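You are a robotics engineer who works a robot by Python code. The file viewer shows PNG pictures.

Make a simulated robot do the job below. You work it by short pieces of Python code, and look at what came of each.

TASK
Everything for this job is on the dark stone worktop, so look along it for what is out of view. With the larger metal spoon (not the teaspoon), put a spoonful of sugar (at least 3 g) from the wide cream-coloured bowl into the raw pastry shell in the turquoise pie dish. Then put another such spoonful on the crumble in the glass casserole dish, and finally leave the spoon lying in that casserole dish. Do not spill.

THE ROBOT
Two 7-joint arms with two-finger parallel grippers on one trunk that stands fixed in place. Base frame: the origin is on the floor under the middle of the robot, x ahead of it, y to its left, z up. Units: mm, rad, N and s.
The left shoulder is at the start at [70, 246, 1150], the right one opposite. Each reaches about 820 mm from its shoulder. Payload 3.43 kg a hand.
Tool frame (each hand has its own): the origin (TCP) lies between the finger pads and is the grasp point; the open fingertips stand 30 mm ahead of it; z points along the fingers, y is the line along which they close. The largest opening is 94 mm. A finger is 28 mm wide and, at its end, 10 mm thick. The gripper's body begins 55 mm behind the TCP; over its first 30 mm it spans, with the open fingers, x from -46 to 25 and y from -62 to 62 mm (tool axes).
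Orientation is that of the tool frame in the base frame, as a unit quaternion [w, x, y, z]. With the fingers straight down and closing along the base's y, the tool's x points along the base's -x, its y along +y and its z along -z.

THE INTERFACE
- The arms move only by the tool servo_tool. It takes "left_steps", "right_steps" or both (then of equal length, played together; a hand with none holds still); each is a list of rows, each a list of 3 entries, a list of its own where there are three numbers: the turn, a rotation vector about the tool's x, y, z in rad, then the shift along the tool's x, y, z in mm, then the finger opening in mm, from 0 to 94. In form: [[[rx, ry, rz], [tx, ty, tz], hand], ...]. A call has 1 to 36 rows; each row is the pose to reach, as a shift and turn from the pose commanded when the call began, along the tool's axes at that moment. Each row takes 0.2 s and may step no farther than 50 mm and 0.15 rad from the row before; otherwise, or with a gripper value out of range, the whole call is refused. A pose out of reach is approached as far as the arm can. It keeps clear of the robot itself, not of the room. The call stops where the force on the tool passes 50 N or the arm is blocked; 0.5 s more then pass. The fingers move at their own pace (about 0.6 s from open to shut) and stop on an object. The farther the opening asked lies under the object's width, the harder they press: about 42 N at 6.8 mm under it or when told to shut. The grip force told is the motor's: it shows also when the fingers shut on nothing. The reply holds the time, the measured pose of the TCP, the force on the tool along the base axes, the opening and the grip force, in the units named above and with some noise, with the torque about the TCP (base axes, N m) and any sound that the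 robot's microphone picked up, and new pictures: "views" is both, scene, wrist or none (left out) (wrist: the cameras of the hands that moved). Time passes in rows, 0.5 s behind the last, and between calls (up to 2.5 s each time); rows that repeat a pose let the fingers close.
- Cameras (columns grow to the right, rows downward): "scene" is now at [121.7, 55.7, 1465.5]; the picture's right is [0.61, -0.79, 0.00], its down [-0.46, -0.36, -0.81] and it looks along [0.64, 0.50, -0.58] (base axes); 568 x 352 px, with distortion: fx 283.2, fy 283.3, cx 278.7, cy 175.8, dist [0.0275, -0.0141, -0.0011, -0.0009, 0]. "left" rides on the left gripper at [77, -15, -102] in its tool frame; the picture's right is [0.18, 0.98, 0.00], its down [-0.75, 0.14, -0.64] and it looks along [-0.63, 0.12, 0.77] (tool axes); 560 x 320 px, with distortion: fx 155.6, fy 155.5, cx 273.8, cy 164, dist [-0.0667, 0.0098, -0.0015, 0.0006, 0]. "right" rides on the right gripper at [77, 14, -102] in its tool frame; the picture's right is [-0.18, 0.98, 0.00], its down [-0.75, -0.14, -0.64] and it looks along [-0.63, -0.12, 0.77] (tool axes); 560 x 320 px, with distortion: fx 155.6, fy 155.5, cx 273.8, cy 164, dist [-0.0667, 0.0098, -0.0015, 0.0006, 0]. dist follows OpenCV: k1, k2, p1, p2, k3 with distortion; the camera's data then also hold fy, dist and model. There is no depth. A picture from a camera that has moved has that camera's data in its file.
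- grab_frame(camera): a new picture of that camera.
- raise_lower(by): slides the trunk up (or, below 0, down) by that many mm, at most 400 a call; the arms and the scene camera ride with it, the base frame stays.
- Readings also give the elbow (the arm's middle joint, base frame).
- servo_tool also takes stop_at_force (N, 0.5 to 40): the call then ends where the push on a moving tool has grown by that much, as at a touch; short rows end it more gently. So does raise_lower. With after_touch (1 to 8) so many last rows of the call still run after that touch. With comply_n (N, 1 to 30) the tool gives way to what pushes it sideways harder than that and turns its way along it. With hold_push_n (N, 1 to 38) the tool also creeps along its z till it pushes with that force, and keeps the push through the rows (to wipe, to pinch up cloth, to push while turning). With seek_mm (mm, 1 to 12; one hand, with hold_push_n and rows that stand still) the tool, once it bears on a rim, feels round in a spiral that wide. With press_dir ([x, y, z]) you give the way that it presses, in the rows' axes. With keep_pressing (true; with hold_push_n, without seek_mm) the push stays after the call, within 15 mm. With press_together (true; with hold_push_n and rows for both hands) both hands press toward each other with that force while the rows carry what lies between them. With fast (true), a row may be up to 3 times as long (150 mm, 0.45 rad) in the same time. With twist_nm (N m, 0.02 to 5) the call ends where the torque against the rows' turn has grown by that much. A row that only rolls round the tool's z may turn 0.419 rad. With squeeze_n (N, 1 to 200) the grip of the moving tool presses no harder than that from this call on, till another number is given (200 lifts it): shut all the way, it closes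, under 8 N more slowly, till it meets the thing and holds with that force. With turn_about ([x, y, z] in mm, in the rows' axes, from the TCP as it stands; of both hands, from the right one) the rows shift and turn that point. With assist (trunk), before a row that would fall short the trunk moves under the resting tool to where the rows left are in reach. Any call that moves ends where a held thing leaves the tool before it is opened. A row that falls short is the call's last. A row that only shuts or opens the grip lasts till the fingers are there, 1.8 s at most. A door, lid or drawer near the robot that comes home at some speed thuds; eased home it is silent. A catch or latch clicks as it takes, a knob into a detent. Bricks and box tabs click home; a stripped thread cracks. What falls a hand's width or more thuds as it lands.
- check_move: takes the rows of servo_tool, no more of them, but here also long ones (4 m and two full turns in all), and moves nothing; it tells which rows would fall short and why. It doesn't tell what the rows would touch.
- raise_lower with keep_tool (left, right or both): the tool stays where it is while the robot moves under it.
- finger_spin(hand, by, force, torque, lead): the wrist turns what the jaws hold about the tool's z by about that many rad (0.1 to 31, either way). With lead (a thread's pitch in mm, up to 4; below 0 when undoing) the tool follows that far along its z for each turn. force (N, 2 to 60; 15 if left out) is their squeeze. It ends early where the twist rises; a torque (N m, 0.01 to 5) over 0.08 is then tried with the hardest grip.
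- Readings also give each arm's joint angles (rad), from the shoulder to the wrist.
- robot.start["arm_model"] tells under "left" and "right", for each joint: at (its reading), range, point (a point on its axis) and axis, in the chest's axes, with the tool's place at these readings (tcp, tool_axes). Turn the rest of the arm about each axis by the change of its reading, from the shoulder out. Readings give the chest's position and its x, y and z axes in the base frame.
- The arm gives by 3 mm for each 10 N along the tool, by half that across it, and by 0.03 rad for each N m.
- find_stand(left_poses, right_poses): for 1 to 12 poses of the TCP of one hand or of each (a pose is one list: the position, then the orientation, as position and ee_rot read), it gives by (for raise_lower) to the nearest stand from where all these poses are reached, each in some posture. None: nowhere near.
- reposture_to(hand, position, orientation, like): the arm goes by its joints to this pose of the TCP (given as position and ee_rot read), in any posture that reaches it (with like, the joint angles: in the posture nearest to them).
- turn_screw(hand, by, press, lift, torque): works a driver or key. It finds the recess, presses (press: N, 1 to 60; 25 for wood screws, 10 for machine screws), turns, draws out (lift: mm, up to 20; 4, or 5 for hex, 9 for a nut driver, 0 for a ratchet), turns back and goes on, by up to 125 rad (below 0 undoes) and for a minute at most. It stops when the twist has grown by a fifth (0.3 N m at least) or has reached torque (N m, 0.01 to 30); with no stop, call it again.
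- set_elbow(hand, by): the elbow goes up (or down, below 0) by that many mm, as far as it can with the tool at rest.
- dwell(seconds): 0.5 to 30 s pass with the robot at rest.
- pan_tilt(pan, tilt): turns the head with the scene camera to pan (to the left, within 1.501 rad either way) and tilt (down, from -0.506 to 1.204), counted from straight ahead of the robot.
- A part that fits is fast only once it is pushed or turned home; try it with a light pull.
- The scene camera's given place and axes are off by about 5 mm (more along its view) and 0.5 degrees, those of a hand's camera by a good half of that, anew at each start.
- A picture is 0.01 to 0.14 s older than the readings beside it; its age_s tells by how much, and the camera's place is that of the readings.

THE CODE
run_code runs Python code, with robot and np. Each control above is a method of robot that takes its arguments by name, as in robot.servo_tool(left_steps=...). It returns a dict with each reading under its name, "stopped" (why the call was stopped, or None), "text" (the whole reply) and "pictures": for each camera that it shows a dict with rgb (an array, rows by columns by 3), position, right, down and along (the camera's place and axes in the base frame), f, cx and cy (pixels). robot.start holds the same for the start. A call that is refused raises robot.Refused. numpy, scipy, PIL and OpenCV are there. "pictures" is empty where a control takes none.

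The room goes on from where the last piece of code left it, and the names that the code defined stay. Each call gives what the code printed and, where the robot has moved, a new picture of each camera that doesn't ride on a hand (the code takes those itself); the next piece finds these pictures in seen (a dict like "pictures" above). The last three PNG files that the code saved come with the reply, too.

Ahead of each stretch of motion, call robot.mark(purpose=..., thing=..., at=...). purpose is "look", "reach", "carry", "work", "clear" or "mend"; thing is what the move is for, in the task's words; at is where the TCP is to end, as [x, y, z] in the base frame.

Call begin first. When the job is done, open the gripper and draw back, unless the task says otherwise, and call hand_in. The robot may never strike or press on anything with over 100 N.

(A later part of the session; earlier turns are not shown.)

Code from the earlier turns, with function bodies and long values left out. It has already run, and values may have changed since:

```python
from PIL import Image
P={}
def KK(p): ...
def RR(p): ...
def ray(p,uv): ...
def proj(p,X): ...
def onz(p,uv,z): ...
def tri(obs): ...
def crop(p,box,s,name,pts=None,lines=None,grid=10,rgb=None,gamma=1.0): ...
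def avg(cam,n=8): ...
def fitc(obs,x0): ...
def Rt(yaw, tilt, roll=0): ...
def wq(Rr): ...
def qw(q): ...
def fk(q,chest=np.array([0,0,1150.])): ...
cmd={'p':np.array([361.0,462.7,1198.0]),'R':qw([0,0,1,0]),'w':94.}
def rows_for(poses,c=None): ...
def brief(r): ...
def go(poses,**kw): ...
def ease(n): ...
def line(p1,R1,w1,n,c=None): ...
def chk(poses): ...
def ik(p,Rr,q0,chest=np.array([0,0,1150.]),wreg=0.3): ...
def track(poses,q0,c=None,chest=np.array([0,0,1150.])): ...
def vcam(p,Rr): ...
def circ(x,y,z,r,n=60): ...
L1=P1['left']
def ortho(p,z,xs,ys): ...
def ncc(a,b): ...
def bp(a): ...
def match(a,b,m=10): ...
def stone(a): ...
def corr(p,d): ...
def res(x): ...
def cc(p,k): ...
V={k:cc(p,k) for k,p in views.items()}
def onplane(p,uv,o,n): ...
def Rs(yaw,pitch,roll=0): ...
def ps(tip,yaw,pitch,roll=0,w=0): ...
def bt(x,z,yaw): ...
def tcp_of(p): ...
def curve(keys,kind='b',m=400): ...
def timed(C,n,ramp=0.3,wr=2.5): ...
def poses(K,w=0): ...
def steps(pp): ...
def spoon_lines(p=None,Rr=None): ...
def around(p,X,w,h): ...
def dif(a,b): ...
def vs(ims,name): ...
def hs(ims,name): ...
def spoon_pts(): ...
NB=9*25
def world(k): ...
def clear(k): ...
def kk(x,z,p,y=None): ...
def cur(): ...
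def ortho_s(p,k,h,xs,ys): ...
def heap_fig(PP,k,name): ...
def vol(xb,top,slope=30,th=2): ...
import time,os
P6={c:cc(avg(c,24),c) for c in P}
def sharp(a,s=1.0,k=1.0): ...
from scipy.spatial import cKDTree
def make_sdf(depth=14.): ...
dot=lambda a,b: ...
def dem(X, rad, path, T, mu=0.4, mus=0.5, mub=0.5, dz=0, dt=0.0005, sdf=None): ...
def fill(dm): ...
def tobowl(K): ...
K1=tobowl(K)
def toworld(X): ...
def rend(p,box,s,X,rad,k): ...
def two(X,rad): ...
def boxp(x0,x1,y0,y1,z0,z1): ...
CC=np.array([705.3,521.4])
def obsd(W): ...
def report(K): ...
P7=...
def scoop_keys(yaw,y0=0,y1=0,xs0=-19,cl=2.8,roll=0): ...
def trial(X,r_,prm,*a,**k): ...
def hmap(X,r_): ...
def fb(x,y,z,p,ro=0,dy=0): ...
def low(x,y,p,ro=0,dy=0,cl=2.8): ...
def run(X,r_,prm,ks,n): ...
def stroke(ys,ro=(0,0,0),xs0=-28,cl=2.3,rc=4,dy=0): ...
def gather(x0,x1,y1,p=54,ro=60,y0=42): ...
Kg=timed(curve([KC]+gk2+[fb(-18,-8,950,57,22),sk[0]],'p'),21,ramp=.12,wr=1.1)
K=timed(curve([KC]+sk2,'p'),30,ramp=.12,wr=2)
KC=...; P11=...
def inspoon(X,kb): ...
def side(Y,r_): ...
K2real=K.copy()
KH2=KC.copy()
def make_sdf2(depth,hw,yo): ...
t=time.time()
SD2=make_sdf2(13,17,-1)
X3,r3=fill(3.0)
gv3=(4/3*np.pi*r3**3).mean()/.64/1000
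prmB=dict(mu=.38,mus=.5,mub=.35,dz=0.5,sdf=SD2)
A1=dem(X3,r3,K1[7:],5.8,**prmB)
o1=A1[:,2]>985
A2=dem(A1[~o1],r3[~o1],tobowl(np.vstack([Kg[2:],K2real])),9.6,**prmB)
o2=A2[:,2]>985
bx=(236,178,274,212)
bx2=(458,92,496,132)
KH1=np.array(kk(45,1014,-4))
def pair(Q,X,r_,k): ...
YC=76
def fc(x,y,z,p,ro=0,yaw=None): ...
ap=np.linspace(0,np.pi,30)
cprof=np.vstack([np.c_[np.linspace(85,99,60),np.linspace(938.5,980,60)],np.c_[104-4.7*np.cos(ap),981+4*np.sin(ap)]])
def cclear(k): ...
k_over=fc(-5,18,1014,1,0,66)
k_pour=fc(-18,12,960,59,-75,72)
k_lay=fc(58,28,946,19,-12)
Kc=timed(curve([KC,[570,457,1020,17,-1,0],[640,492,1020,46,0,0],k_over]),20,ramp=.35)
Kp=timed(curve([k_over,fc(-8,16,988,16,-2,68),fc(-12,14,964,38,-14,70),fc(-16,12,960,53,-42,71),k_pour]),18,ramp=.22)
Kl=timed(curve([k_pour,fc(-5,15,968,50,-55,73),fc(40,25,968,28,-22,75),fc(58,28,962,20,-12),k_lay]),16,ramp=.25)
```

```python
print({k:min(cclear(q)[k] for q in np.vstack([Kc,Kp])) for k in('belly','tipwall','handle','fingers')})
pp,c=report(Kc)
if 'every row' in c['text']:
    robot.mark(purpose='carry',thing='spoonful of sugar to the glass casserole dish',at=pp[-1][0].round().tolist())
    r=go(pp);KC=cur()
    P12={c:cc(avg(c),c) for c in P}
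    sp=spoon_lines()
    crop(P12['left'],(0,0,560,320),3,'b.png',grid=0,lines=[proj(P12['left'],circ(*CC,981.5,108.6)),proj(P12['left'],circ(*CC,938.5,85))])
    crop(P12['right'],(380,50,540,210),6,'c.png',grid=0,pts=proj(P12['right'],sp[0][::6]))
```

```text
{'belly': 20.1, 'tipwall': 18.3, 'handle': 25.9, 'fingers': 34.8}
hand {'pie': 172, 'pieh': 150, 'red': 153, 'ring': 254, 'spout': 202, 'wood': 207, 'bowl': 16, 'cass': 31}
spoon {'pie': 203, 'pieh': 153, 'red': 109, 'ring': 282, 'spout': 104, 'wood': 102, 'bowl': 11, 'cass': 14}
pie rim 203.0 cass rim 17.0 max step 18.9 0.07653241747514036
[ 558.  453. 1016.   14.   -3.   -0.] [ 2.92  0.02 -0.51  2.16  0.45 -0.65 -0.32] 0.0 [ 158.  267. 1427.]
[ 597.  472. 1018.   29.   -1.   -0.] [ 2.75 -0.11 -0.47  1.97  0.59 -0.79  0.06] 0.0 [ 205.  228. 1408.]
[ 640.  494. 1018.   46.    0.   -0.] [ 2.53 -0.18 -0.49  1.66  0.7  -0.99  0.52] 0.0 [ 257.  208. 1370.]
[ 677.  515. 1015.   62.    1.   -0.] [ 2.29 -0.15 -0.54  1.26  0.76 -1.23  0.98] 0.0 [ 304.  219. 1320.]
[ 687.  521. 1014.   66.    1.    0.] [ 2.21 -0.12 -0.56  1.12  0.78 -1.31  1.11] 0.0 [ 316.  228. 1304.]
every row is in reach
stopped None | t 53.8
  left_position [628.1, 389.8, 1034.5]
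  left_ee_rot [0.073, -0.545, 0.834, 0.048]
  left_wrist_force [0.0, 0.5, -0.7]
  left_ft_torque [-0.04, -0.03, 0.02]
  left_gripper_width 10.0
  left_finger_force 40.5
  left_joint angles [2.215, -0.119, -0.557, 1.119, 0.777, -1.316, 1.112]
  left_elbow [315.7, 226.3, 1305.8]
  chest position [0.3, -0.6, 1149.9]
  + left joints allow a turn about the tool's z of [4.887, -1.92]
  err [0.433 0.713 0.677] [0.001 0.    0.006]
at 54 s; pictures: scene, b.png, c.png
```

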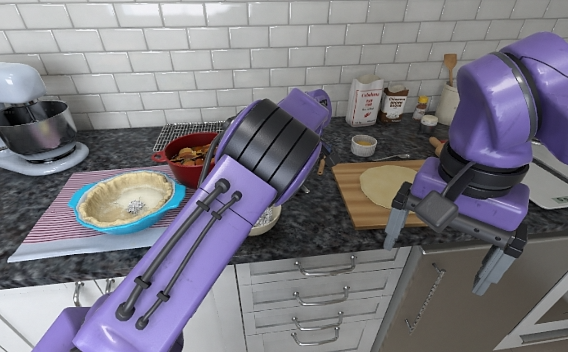

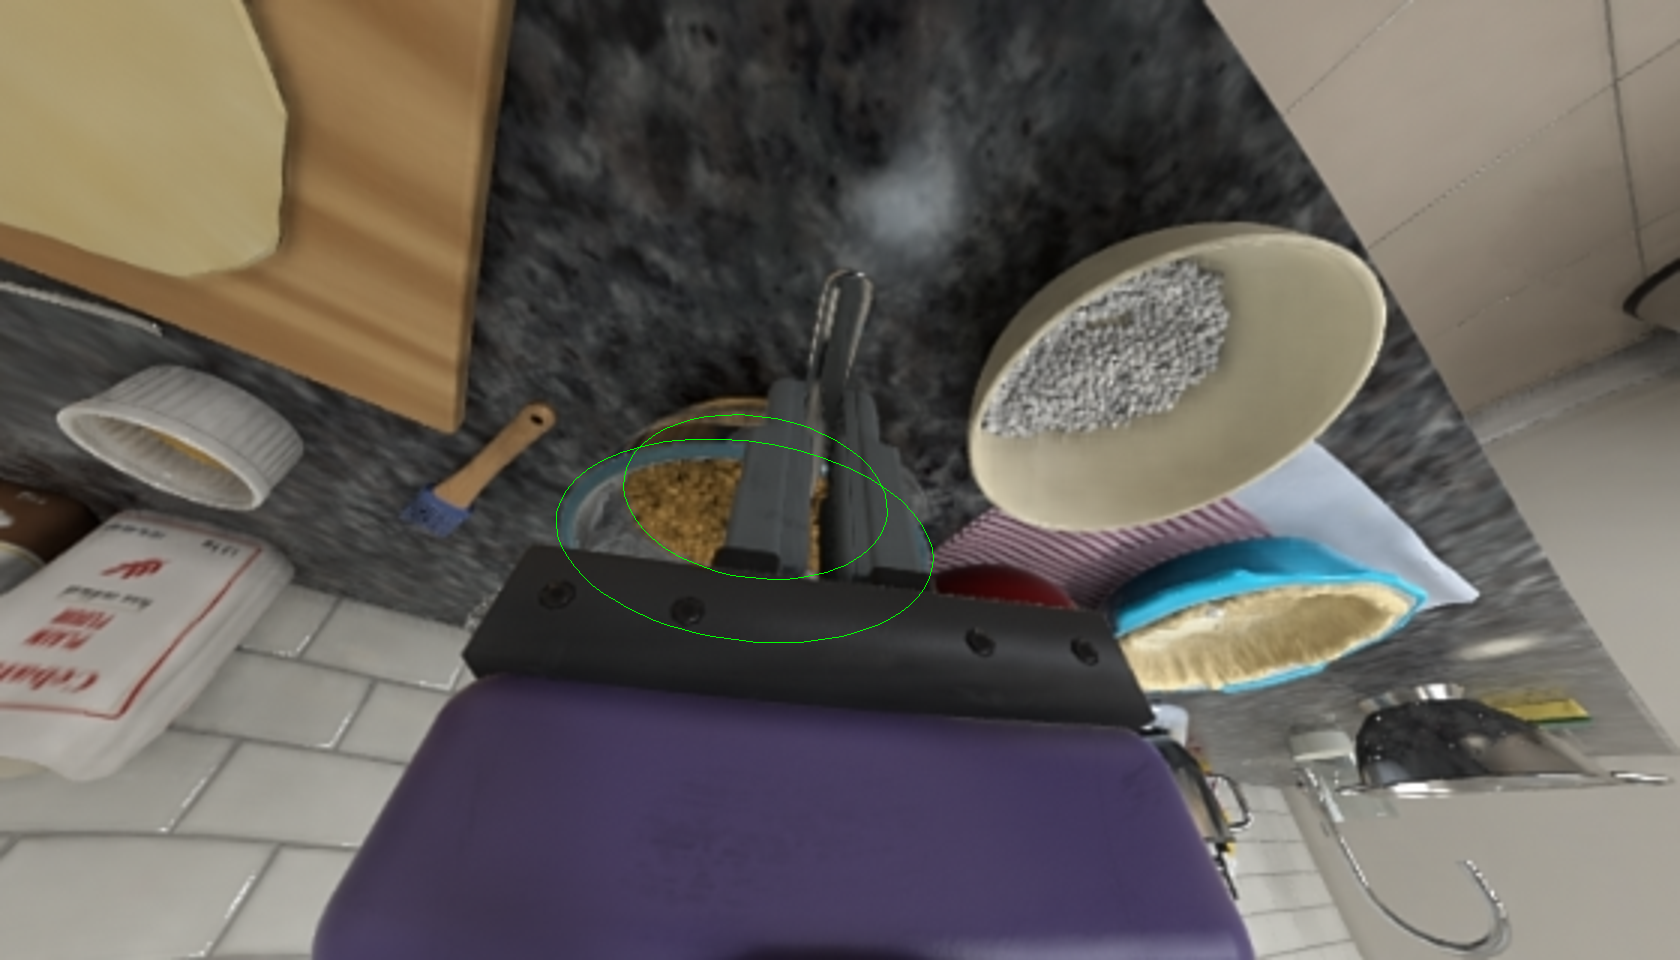

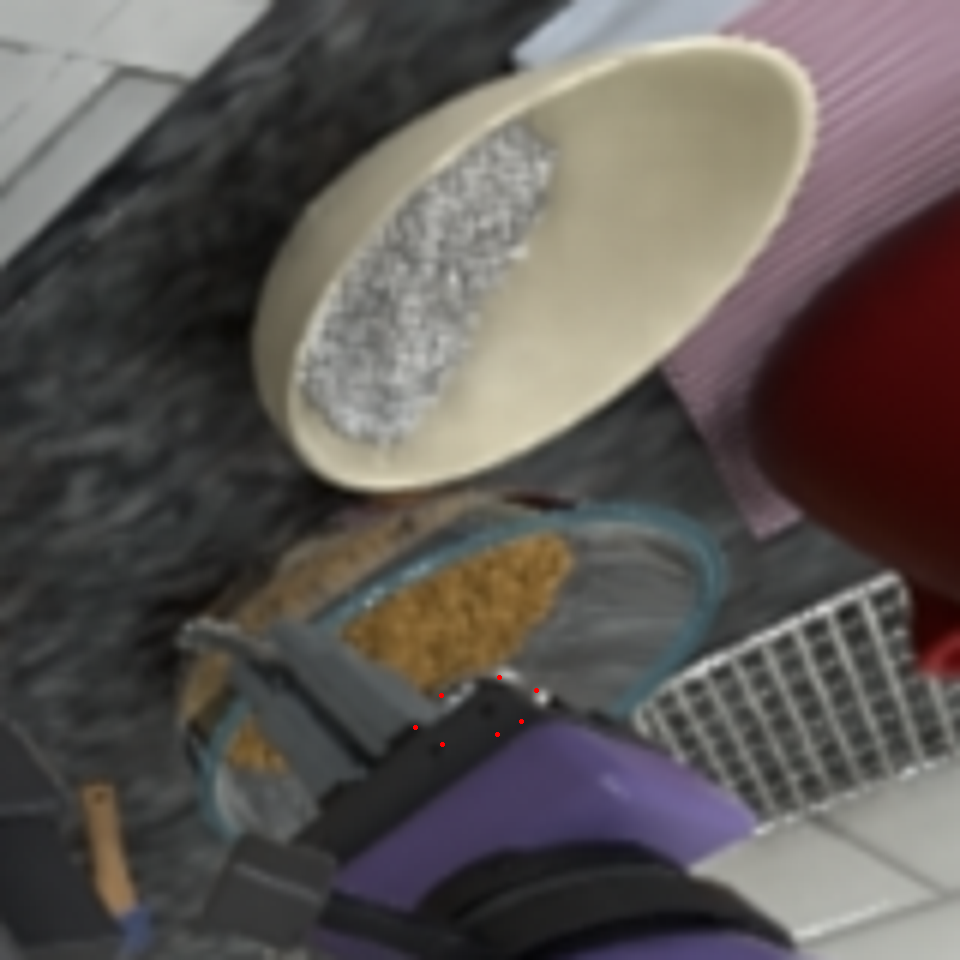

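```python
k_pour=fc(-16,8,960,60,-76,72)
Kp=timed(curve([KC,fc(-7,15,988,16,-2,68),fc(-11,11,964,38,-14,70),fc(-14,9,960,54,-42,71),k_pour]),18,ramp=.22)
pp,c=report(Kp)
if 'every row' in c['text']:
    robot.mark(purpose='work',thing='pour the sugar on the crumble in the glass casserole dish',at=pp[-1][0].round().tolist())
    r=go(pp);KC=cur()
    P13={c:cc(avg(c),c) for c in P}
    sp=spoon_lines()
    crop(P13['scene'],(215,115,335,235),8,'a.png',grid=0,pts=proj(P13['scene'],sp[0][::6]))
    crop(P13['left'],(0,0,560,320),3,'b.png',grid=0,lines=[proj(P13['left'],circ(*CC,981.5,108.6)),proj(P13['left'],circ(*CC,938.5,85))])
    crop(P13['right'],(390,110,520,220),8,'c.png',grid=0,pts=proj(P13['right'],sp[0][::6]))
```

```text
hand {'pie': 162, 'pieh': 139, 'red': 80, 'ring': 175, 'spout': 104, 'wood': 77, 'bowl': 51, 'cass': 31}
spoon {'pie': 278, 'pieh': 226, 'red': 109, 'ring': 300, 'spout': 104, 'wood': 102, 'bowl': 60, 'cass': 0}
pie rim 278.0 cass rim 24.0 max step 9.8 0.1384917151964578
[689. 518. 994.  68.  14.  -3.] [ 2.16  0.07 -0.46  0.9   0.89 -1.58  1.22] 0.0 [ 323.  280. 1289.]
[692. 514. 968.  70.  38. -19.] [ 2.04  0.4  -0.23  0.56  1.17 -1.87  1.45] 0.0 [ 318.  364. 1245.]
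[693. 510. 961.  71.  53. -46.] [ 2.27  0.53 -0.25  0.97  1.32 -1.44  1.2 ] 0.0 [ 277.  398. 1286.]
[694. 508. 960.  72.  59. -73.] [ 2.5   0.6  -0.27  1.43  1.64 -0.94  0.7 ] 0.0 [ 233.  415. 1322.]
[694. 508. 960.  72.  60. -76.] [ 2.52  0.61 -0.26  1.47  1.7  -0.9   0.62] 0.0 [ 229.  418. 1323.]
every row is in reach
stopped None | t 57.7
  left_position [658.1, 447.6, 1087.9]
  left_ee_rot [-0.03, 0.71, -0.371, 0.598]
  left_wrist_force [0.3, -0.3, -0.3]
  left_ft_torque [-0.01, 0.02, -0.01]
  left_gripper_width 10.0
  left_finger_force 40.9
  left_joint angles [2.517, 0.616, -0.25, 1.463, 1.688, -0.892, 0.621]
  left_elbow [227.6, 418.7, 1322.8]
  chest position [0.4, -0.3, 1150.5]
  + left joints allow a turn about the tool's z of [4.189, -2.269]
  err [1.76  0.154 0.592] [ 0.001 -0.001 -0.002]
at 58 s; pictures: scene, a.png, b.png, c.png
```

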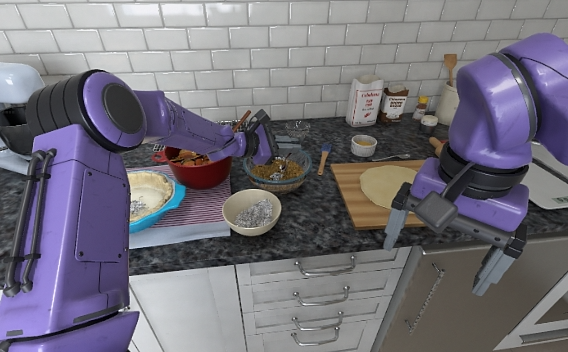

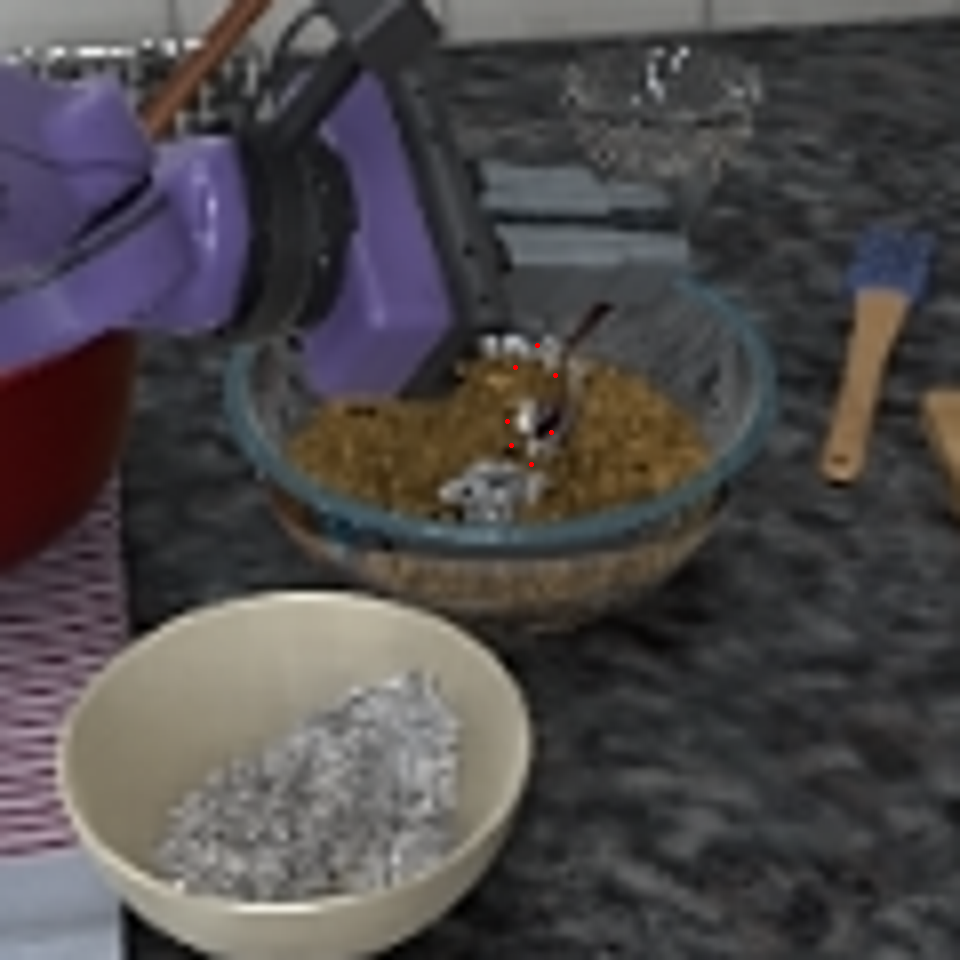

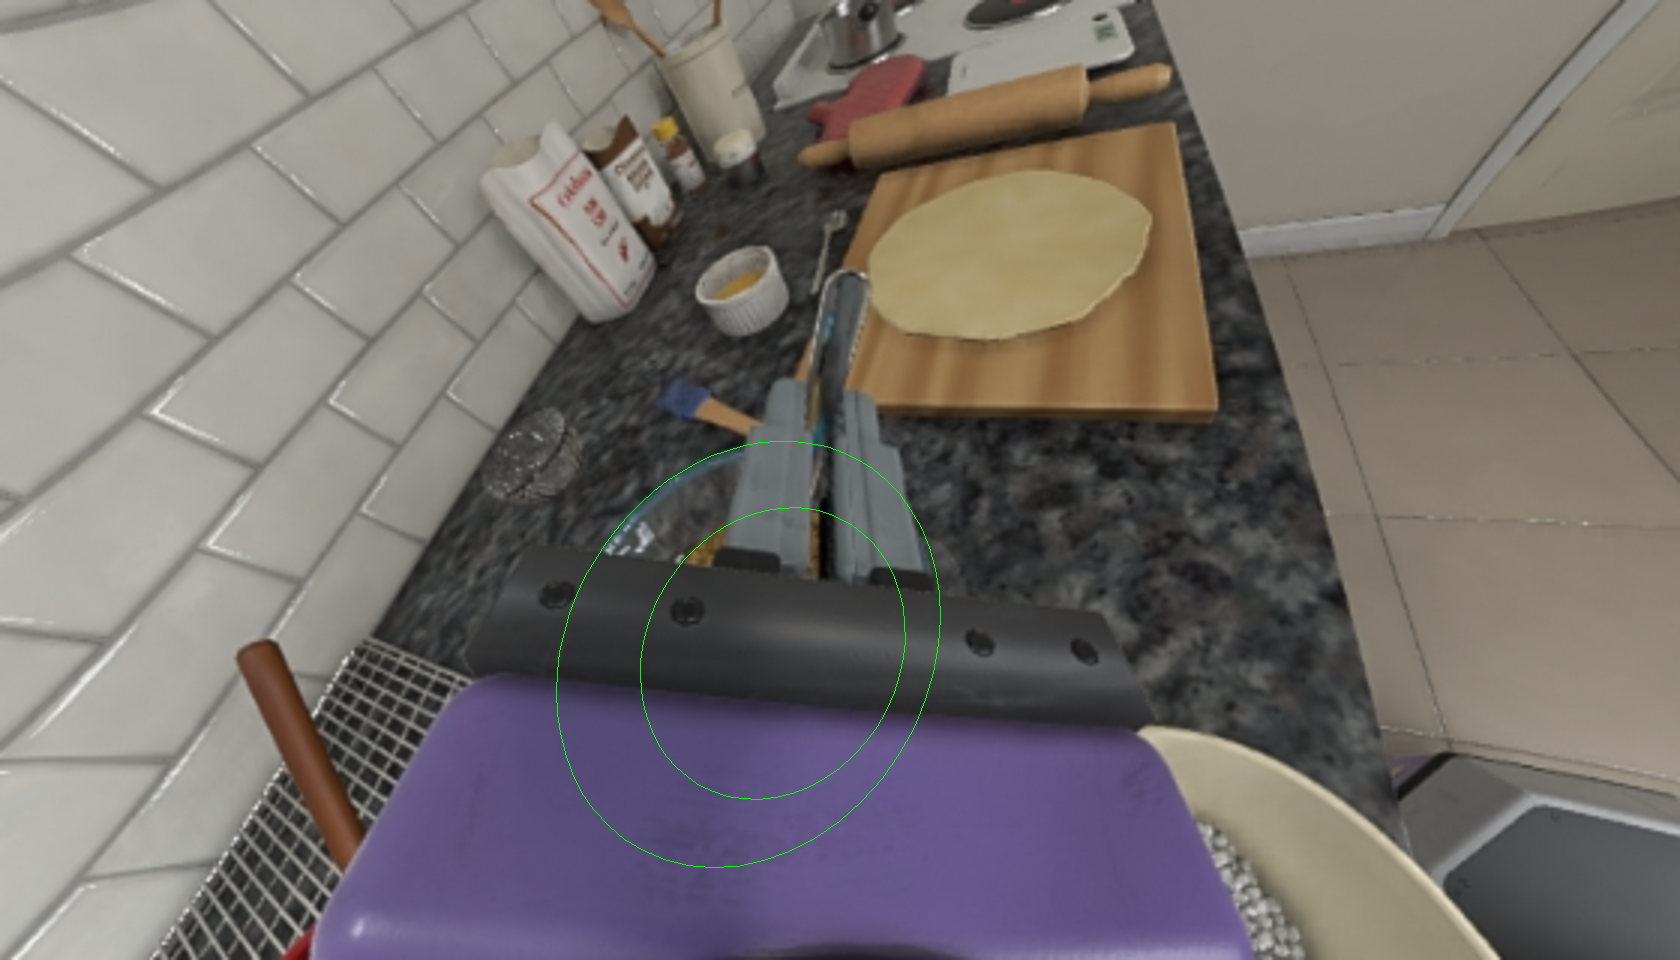

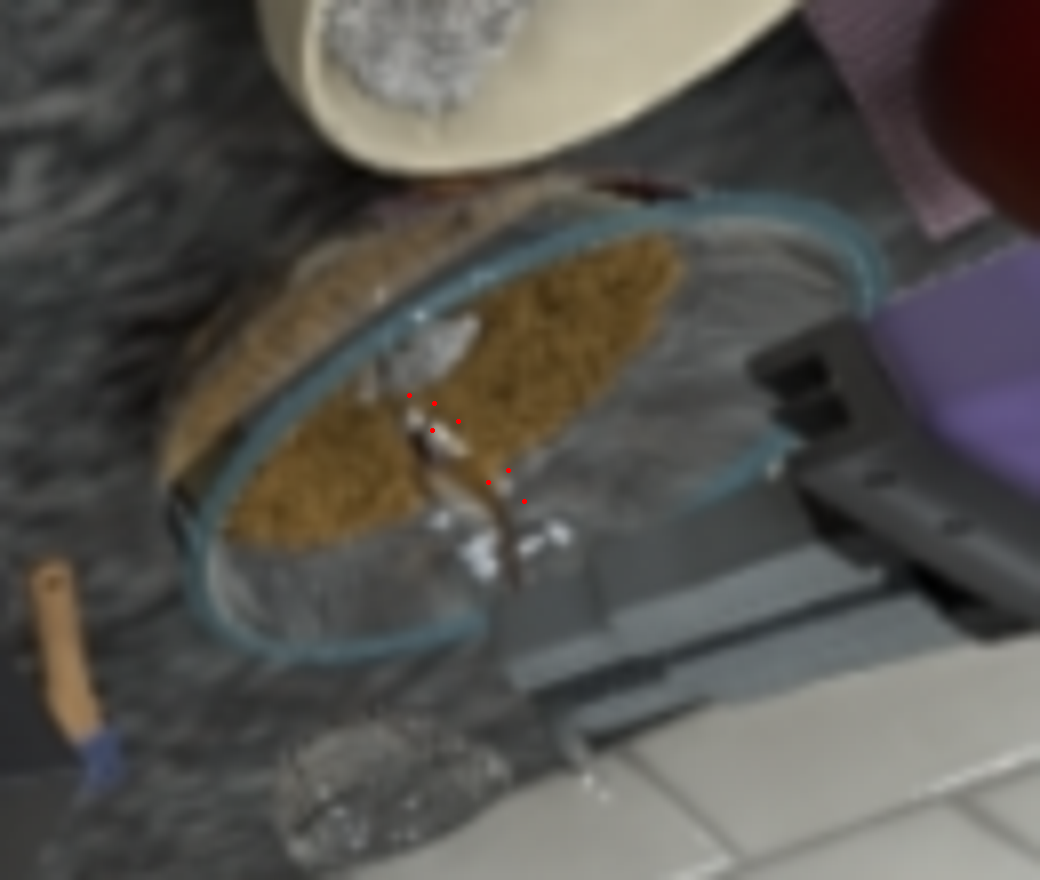

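```python
Q=P13['left'];crop(Q,(392,266,446,320),18,'a.png',grid=5)
X=onz(Q,(420,305),945);print(X,np.linalg.norm(X-Q['position']))
d0=ray(Q,(420,305));print('mm/px',[np.linalg.norm(ray(Q,uv)-d0)*np.linalg.norm(X-Q['position']) for uv in[(421,305),(420,306),(420.7,305.7),(420.7,304.3)]])
hs([crop(P13['scene'],(262,150,298,186),20,None,grid=0),crop(P13['right'],(428,143,464,179),20,None,grid=0)],'b.png')
for x,y in[(68,22),(70,20),(72,18)]:
    for p_ in(16,17,18,19): print(x,y,p_,cclear(fc(x,y,946.5,p_,-12)))
```

```text
[496.833 409.378 945.   ] 258.26405463699354
mm/px [np.float64(0.8682564719873622), np.float64(0.8892847484571542), np.float64(0.6677826941418346), np.float64(1.0350227019688834)]
68 22 16 {'belly': 0.3, 'tipwall': 15.0, 'handle': 0.4, 'fingers': 0.6}
68 22 17 {'belly': 0.6, 'tipwall': 15.0, 'handle': 0.1, 'fingers': 1.8}
68 22 18 {'belly': 1.0, 'tipwall': 15.0, 'handle': 0.2, 'fingers': 3.0}
68 22 19 {'belly': 1.4, 'tipwall': 15.1, 'handle': 2.2, 'fingers': 4.3}
70 20 16 {'belly': 0.3, 'tipwall': 13.9, 'handle': 0.3, 'fingers': 3.1}
70 20 17 {'belly': 0.6, 'tipwall': 13.9, 'handle': 0.3, 'fingers': 4.3}
70 20 18 {'belly': 1.0, 'tipwall': 13.9, 'handle': 0.1, 'fingers': 5.6}
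70 20 19 {'belly': 1.4, 'tipwall': 14.0, 'handle': 2.8, 'fingers': 6.9}
72 18 16 {'belly': 0.3, 'tipwall': 12.7, 'handle': 0.4, 'fingers': 5.7}
72 18 17 {'belly': 0.6, 'tipwall': 12.7, 'handle': 0.1, 'fingers': 6.9}
72 18 18 {'belly': 1.0, 'tipwall': 12.7, 'handle': 0.4, 'fingers': 8.1}
72 18 19 {'belly': 1.4, 'tipwall': 12.8, 'handle': 3.4, 'fingers': 9.4}
at 58 s; pictures: a.png, b.png
```

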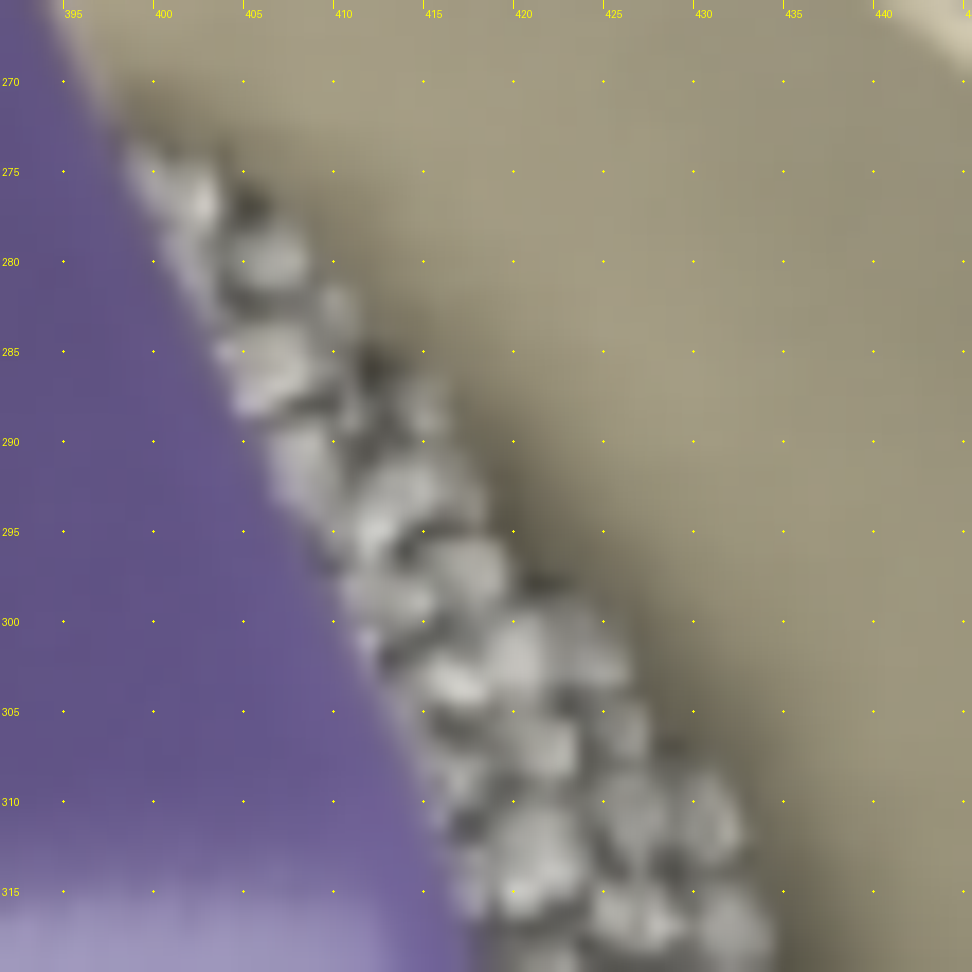

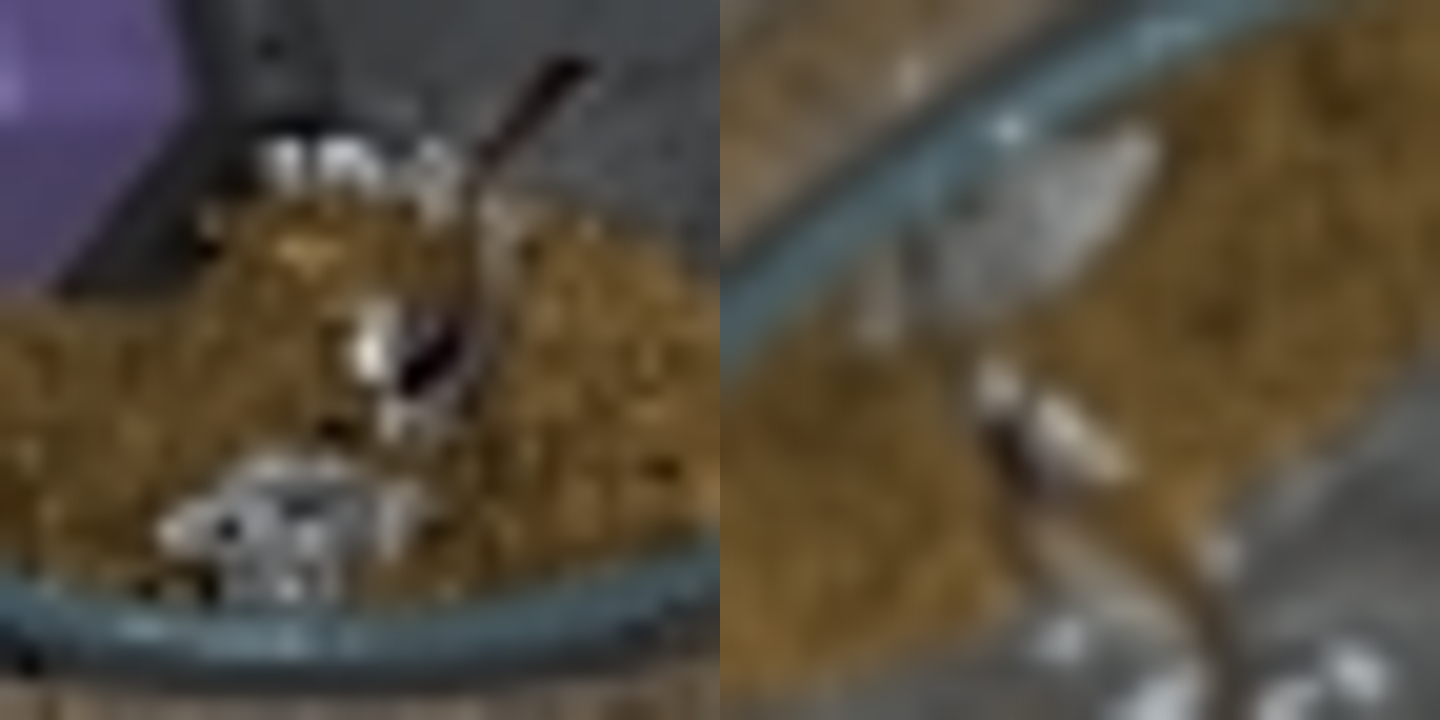

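```python
k_pre=fc(71,19,954,18.5,-12);k_lay=fc(71,19,943,18.5,-12)
Kl=timed(curve([KC,fc(-3,12,968,50,-55,73),fc(48,18,968,28,-22,75),fc(71,19,966,20,-12),k_pre]),17,ramp=.22)
print({k:min(cclear(q)[k] for q in Kl) for k in('belly','tipwall','handle','fingers')})
pp,c=report(np.vstack([Kl,k_lay]));pp=pp[:-1]
if 'every row' in c['text']:
    robot.mark(purpose='carry',thing='lay the spoon in the glass casserole dish',at=(pp[-1][0]-[0,0,8]).round().tolist())
    r=go(pp);KC=cur()
    P14={c:cc(avg(c),c) for c in P}
    sp=spoon_lines()
    crop(P14['left'],(170,40,390,210),6,'b.png',grid=0,gamma=.8,lines=[proj(P14['left'],circ(*CC,981.5,108.6)),proj(P14['left'],circ(*CC,938.5,85))])
    crop(P14['right'],(390,110,520,220),8,'c.png',grid=0,pts=proj(P14['right'],sp[0][::6]))
```

```text
{'belly': 8.7, 'tipwall': 15.7, 'handle': 8.8, 'fingers': 9.8}
hand {'pie': 162, 'pieh': 140, 'red': 69, 'ring': 176, 'spout': 101, 'wood': 85, 'bowl': 53, 'cass': 0}
spoon {'pie': 254, 'pieh': 213, 'red': 65, 'ring': 264, 'spout': 40, 'wood': 26, 'bowl': 82, 'cass': 0}
pie rim 254.2 cass rim 0.0 max step 11.0 0.10423258239357706
[694. 517. 964.  73.  54. -64.] [ 2.46  0.54 -0.3   1.34  1.51 -1.05  0.81] 0.0 [ 245.  403. 1321.]
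[696. 541. 967.  74.  42. -43.] [ 2.3   0.43 -0.36  1.06  1.3  -1.31  1.04] 0.0 [ 280.  377. 1303.]
[700. 572. 967.  75.  29. -24.] [ 2.1   0.36 -0.41  0.72  1.16 -1.55  1.24] 0.0 [ 315.  358. 1261.]
[704. 595. 955.  76.  19. -12.] [ 1.88  0.33 -0.45  0.41  1.09 -1.69  1.38] 0.0 [ 335.  353. 1206.]
[704. 595. 943.  76.  18. -12.] [ 1.87  0.32 -0.46  0.44  1.08 -1.65  1.35] 0.0 [ 336.  351. 1205.]
every row is in reach
stopped None | t 61.5
  left_position [668.4, 468.3, 1016.7]
  left_ee_rot [0.013, -0.632, 0.765, -0.122]
  left_wrist_force [0.5, 0.2, -1.2]
  left_ft_torque [-0.04, 0.04, -0.03]
  left_gripper_width 10.0
  left_finger_force 40.7
  left_joint angles [1.89, 0.339, -0.405, 0.428, 1.021, -1.662, 1.37]
  left_elbow [333.4, 354.9, 1209.5]
  chest position [0.5, -0.4, 1150.5]
  + left joints allow a turn about the tool's z of [4.363, -1.571]
  err [-0.009  0.459  0.779] [-0.001 -0.006  0.001]
at 61 s; pictures: scene, b.png, c.png
```

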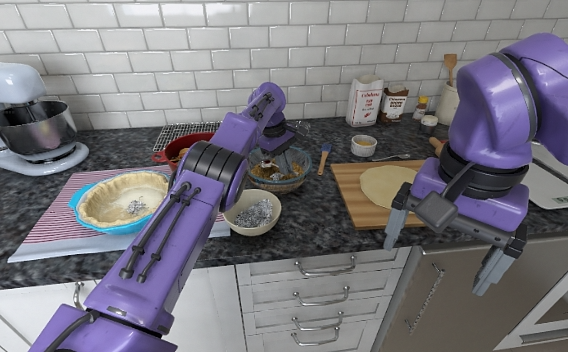

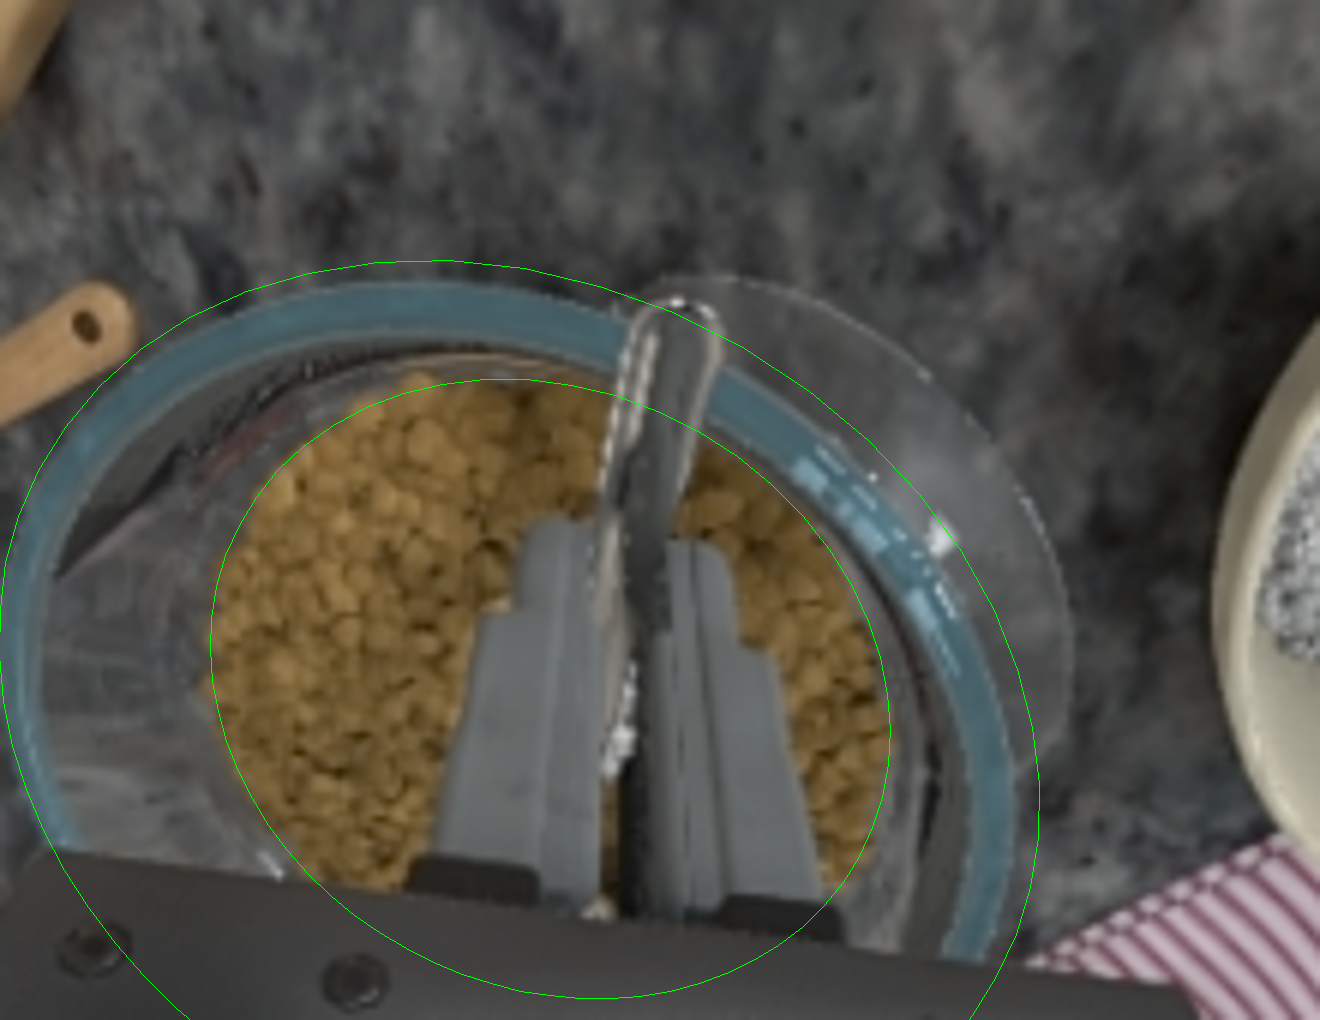

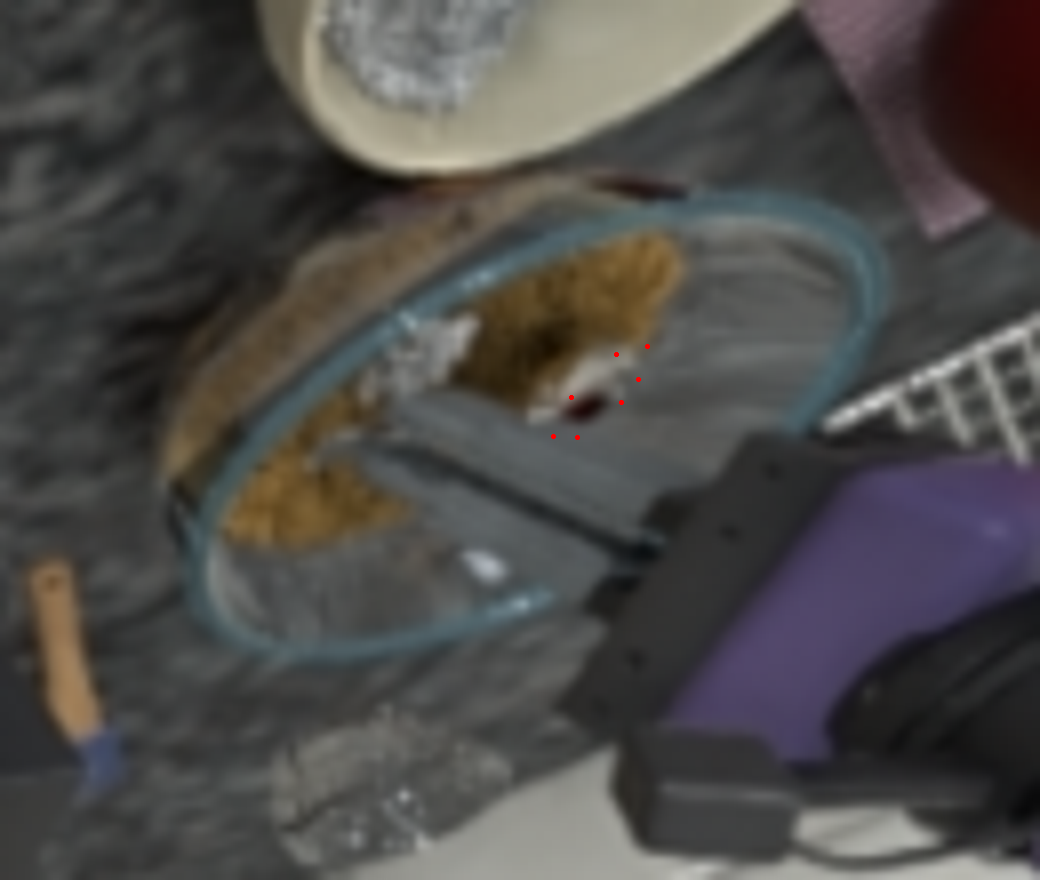

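```python
Q=P14['left'];px=lambda x,y:(170+x/6-.5,40+y/6-.5)
outer=[px(*a) for a in[(5,640),(40,490),(100,392),(200,322),(300,290),(420,280),(550,296),(760,393),(860,475),(940,580),(1000,710),(1015,830),(990,950)]]
inner=[px(*a) for a in[(42,640),(85,490),(200,380),(300,345),(420,336),(550,352),(760,455),(860,555),(940,680),(972,830),(945,945)]]
ob=[(V['S'],[(243,163),(311.5,162),(278,143.5),(260,146.5),(300,148.5)]),(V['L'],[(272,177),(243,188),(304,195),(290,181)]),(V['R'],[(413,182),(500,145),(484,133.5),(430,192),(460,183.5),(450,142)]),(V['L1'],[(246,183),(260,172),(285,166.5)]),(Q,outer)]
cf,e=fitc(ob,[700,500,950,110]);print(cf,e)
print([round(np.linalg.norm(onz(Q,uv,cf[2])[:2]-cf[:2]),1) for uv in inner])
he=spoon_lines()[1][0];print('handle end',he,np.linalg.norm(he[:2]-cf[:2]),proj(Q,he))
crop(P14['scene'],(240,135,320,195),14,'a.png',grid=0)
```

```text
[708.351 524.172 979.249 108.764] [-2.2 -2.2  2.  -1.  -0.9  1.1  1.4 -1.3 -1.5 -1.8  0.6  0.4  1.6  3.2  3.2  0.6  1.9  1.7 -1.8 -1.3  0.4  0.4  0.  -0.3 -0.2 -0.9 -0.8 -1.2 -0.7
 -0.4 -0.1]
[np.float64(98.5), np.float64(100.5), np.float64(101.3), np.float64(100.9), np.float64(100.4), np.float64(100.7), np.float64(100.3), np.float64(99.7), np.float64(100.3), np.float64(100.7), np.float64(99.8)]
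handle end [ 662.556  417.33  1001.594] 116.24248367980842 [[286.065  91.67 ]]
at 61 s; pictures: a.png
```

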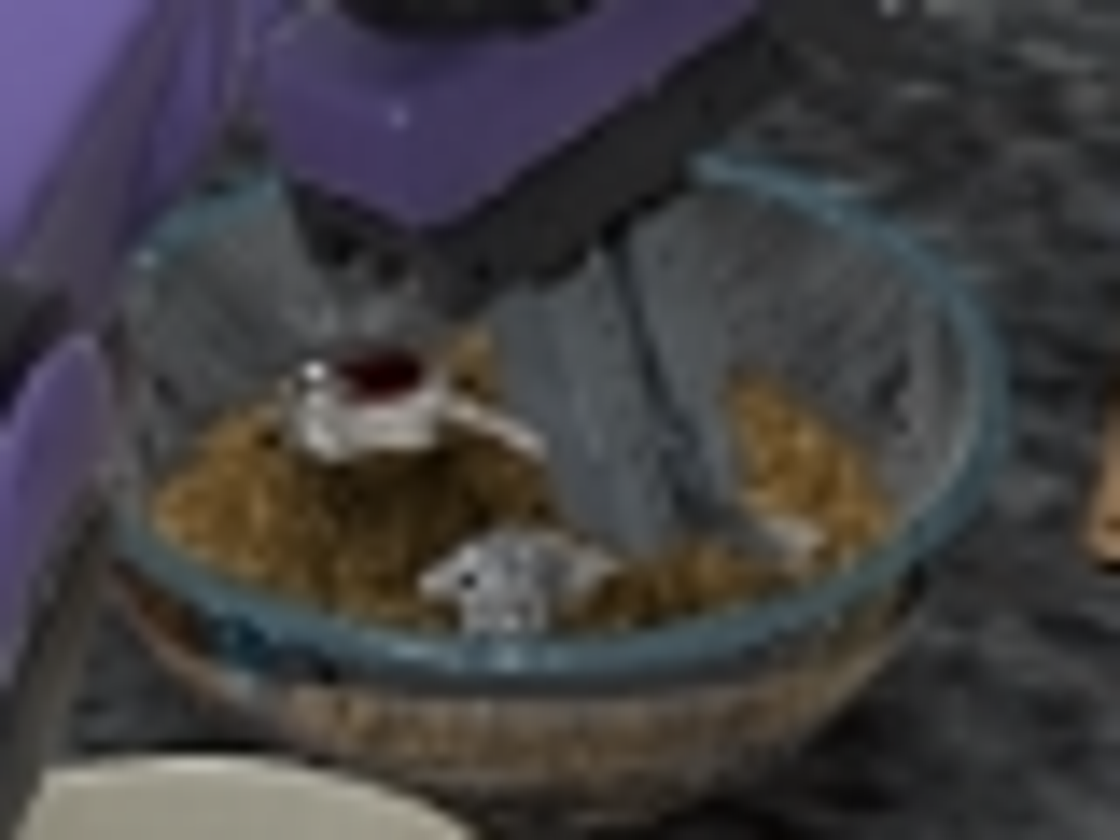

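```python
Kd=np.array([fc(71,19,z,np.interp(z,[947,954],[18,18.5]),-12) for z in [952.5,950.5,949,948,947,946,945,944,943,942,941,940]])
pp=poses(Kd);r=go(pp,stop_at_force=2)
zz=np.array([p[0][2] for p in pp]);i=int(np.argmin(abs(zz-r['left_position'][2])));print(zz,i,Kd[i])
cmd.update(p=pp[i][0].copy(),R=pp[i][1],w=0);KC=cur()
P15={c:cc(avg(c),c) for c in P}
crop(P15['scene'],(240,135,320,195),14,'a.png',grid=0)
crop(P15['left'],(170,40,390,210),6,'b.png',grid=0,gamma=.8)
```

```text
stopped stopped in row 12 (left hand): the force on the tool changed by as much as was asked; the commanded pose now lies on the row's line, as far along as the tool got | t 64.4
  left_position [669.1, 468.3, 1004.6]
  left_ee_rot [0.013, -0.633, 0.765, -0.117]
  left_wrist_force [0.7, 0.5, 0.3]
  left_ft_torque [0.05, -0.05, 0.04]
  left_gripper_width 10.0
  left_finger_force 41.0
  left_joint angles [1.874, 0.333, -0.407, 0.44, 1.012, -1.632, 1.354]
  left_elbow [337.4, 354.2, 1204.8]
  chest position [0.5, -0.4, 1150.5]
  + left joints allow a turn about the tool's z of [4.363, -1.571]
  + stopped in row 12 (left hand) the force on the tool changed by as much as was asked; the commanded pose now lies on the row's line, as far along as the tool got
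  err [0. 0. 0.] [0. 0. 0.]
[1014.174 1011.844 1010.097 1008.932 1007.767 1006.767 1005.767 1004.767 1003.767 1002.767 1001.767 1000.767] 7 [704.041 594.888 944.     76.     18.    -12.   ]
at 68 s; pictures: scene, a.png, b.png
```

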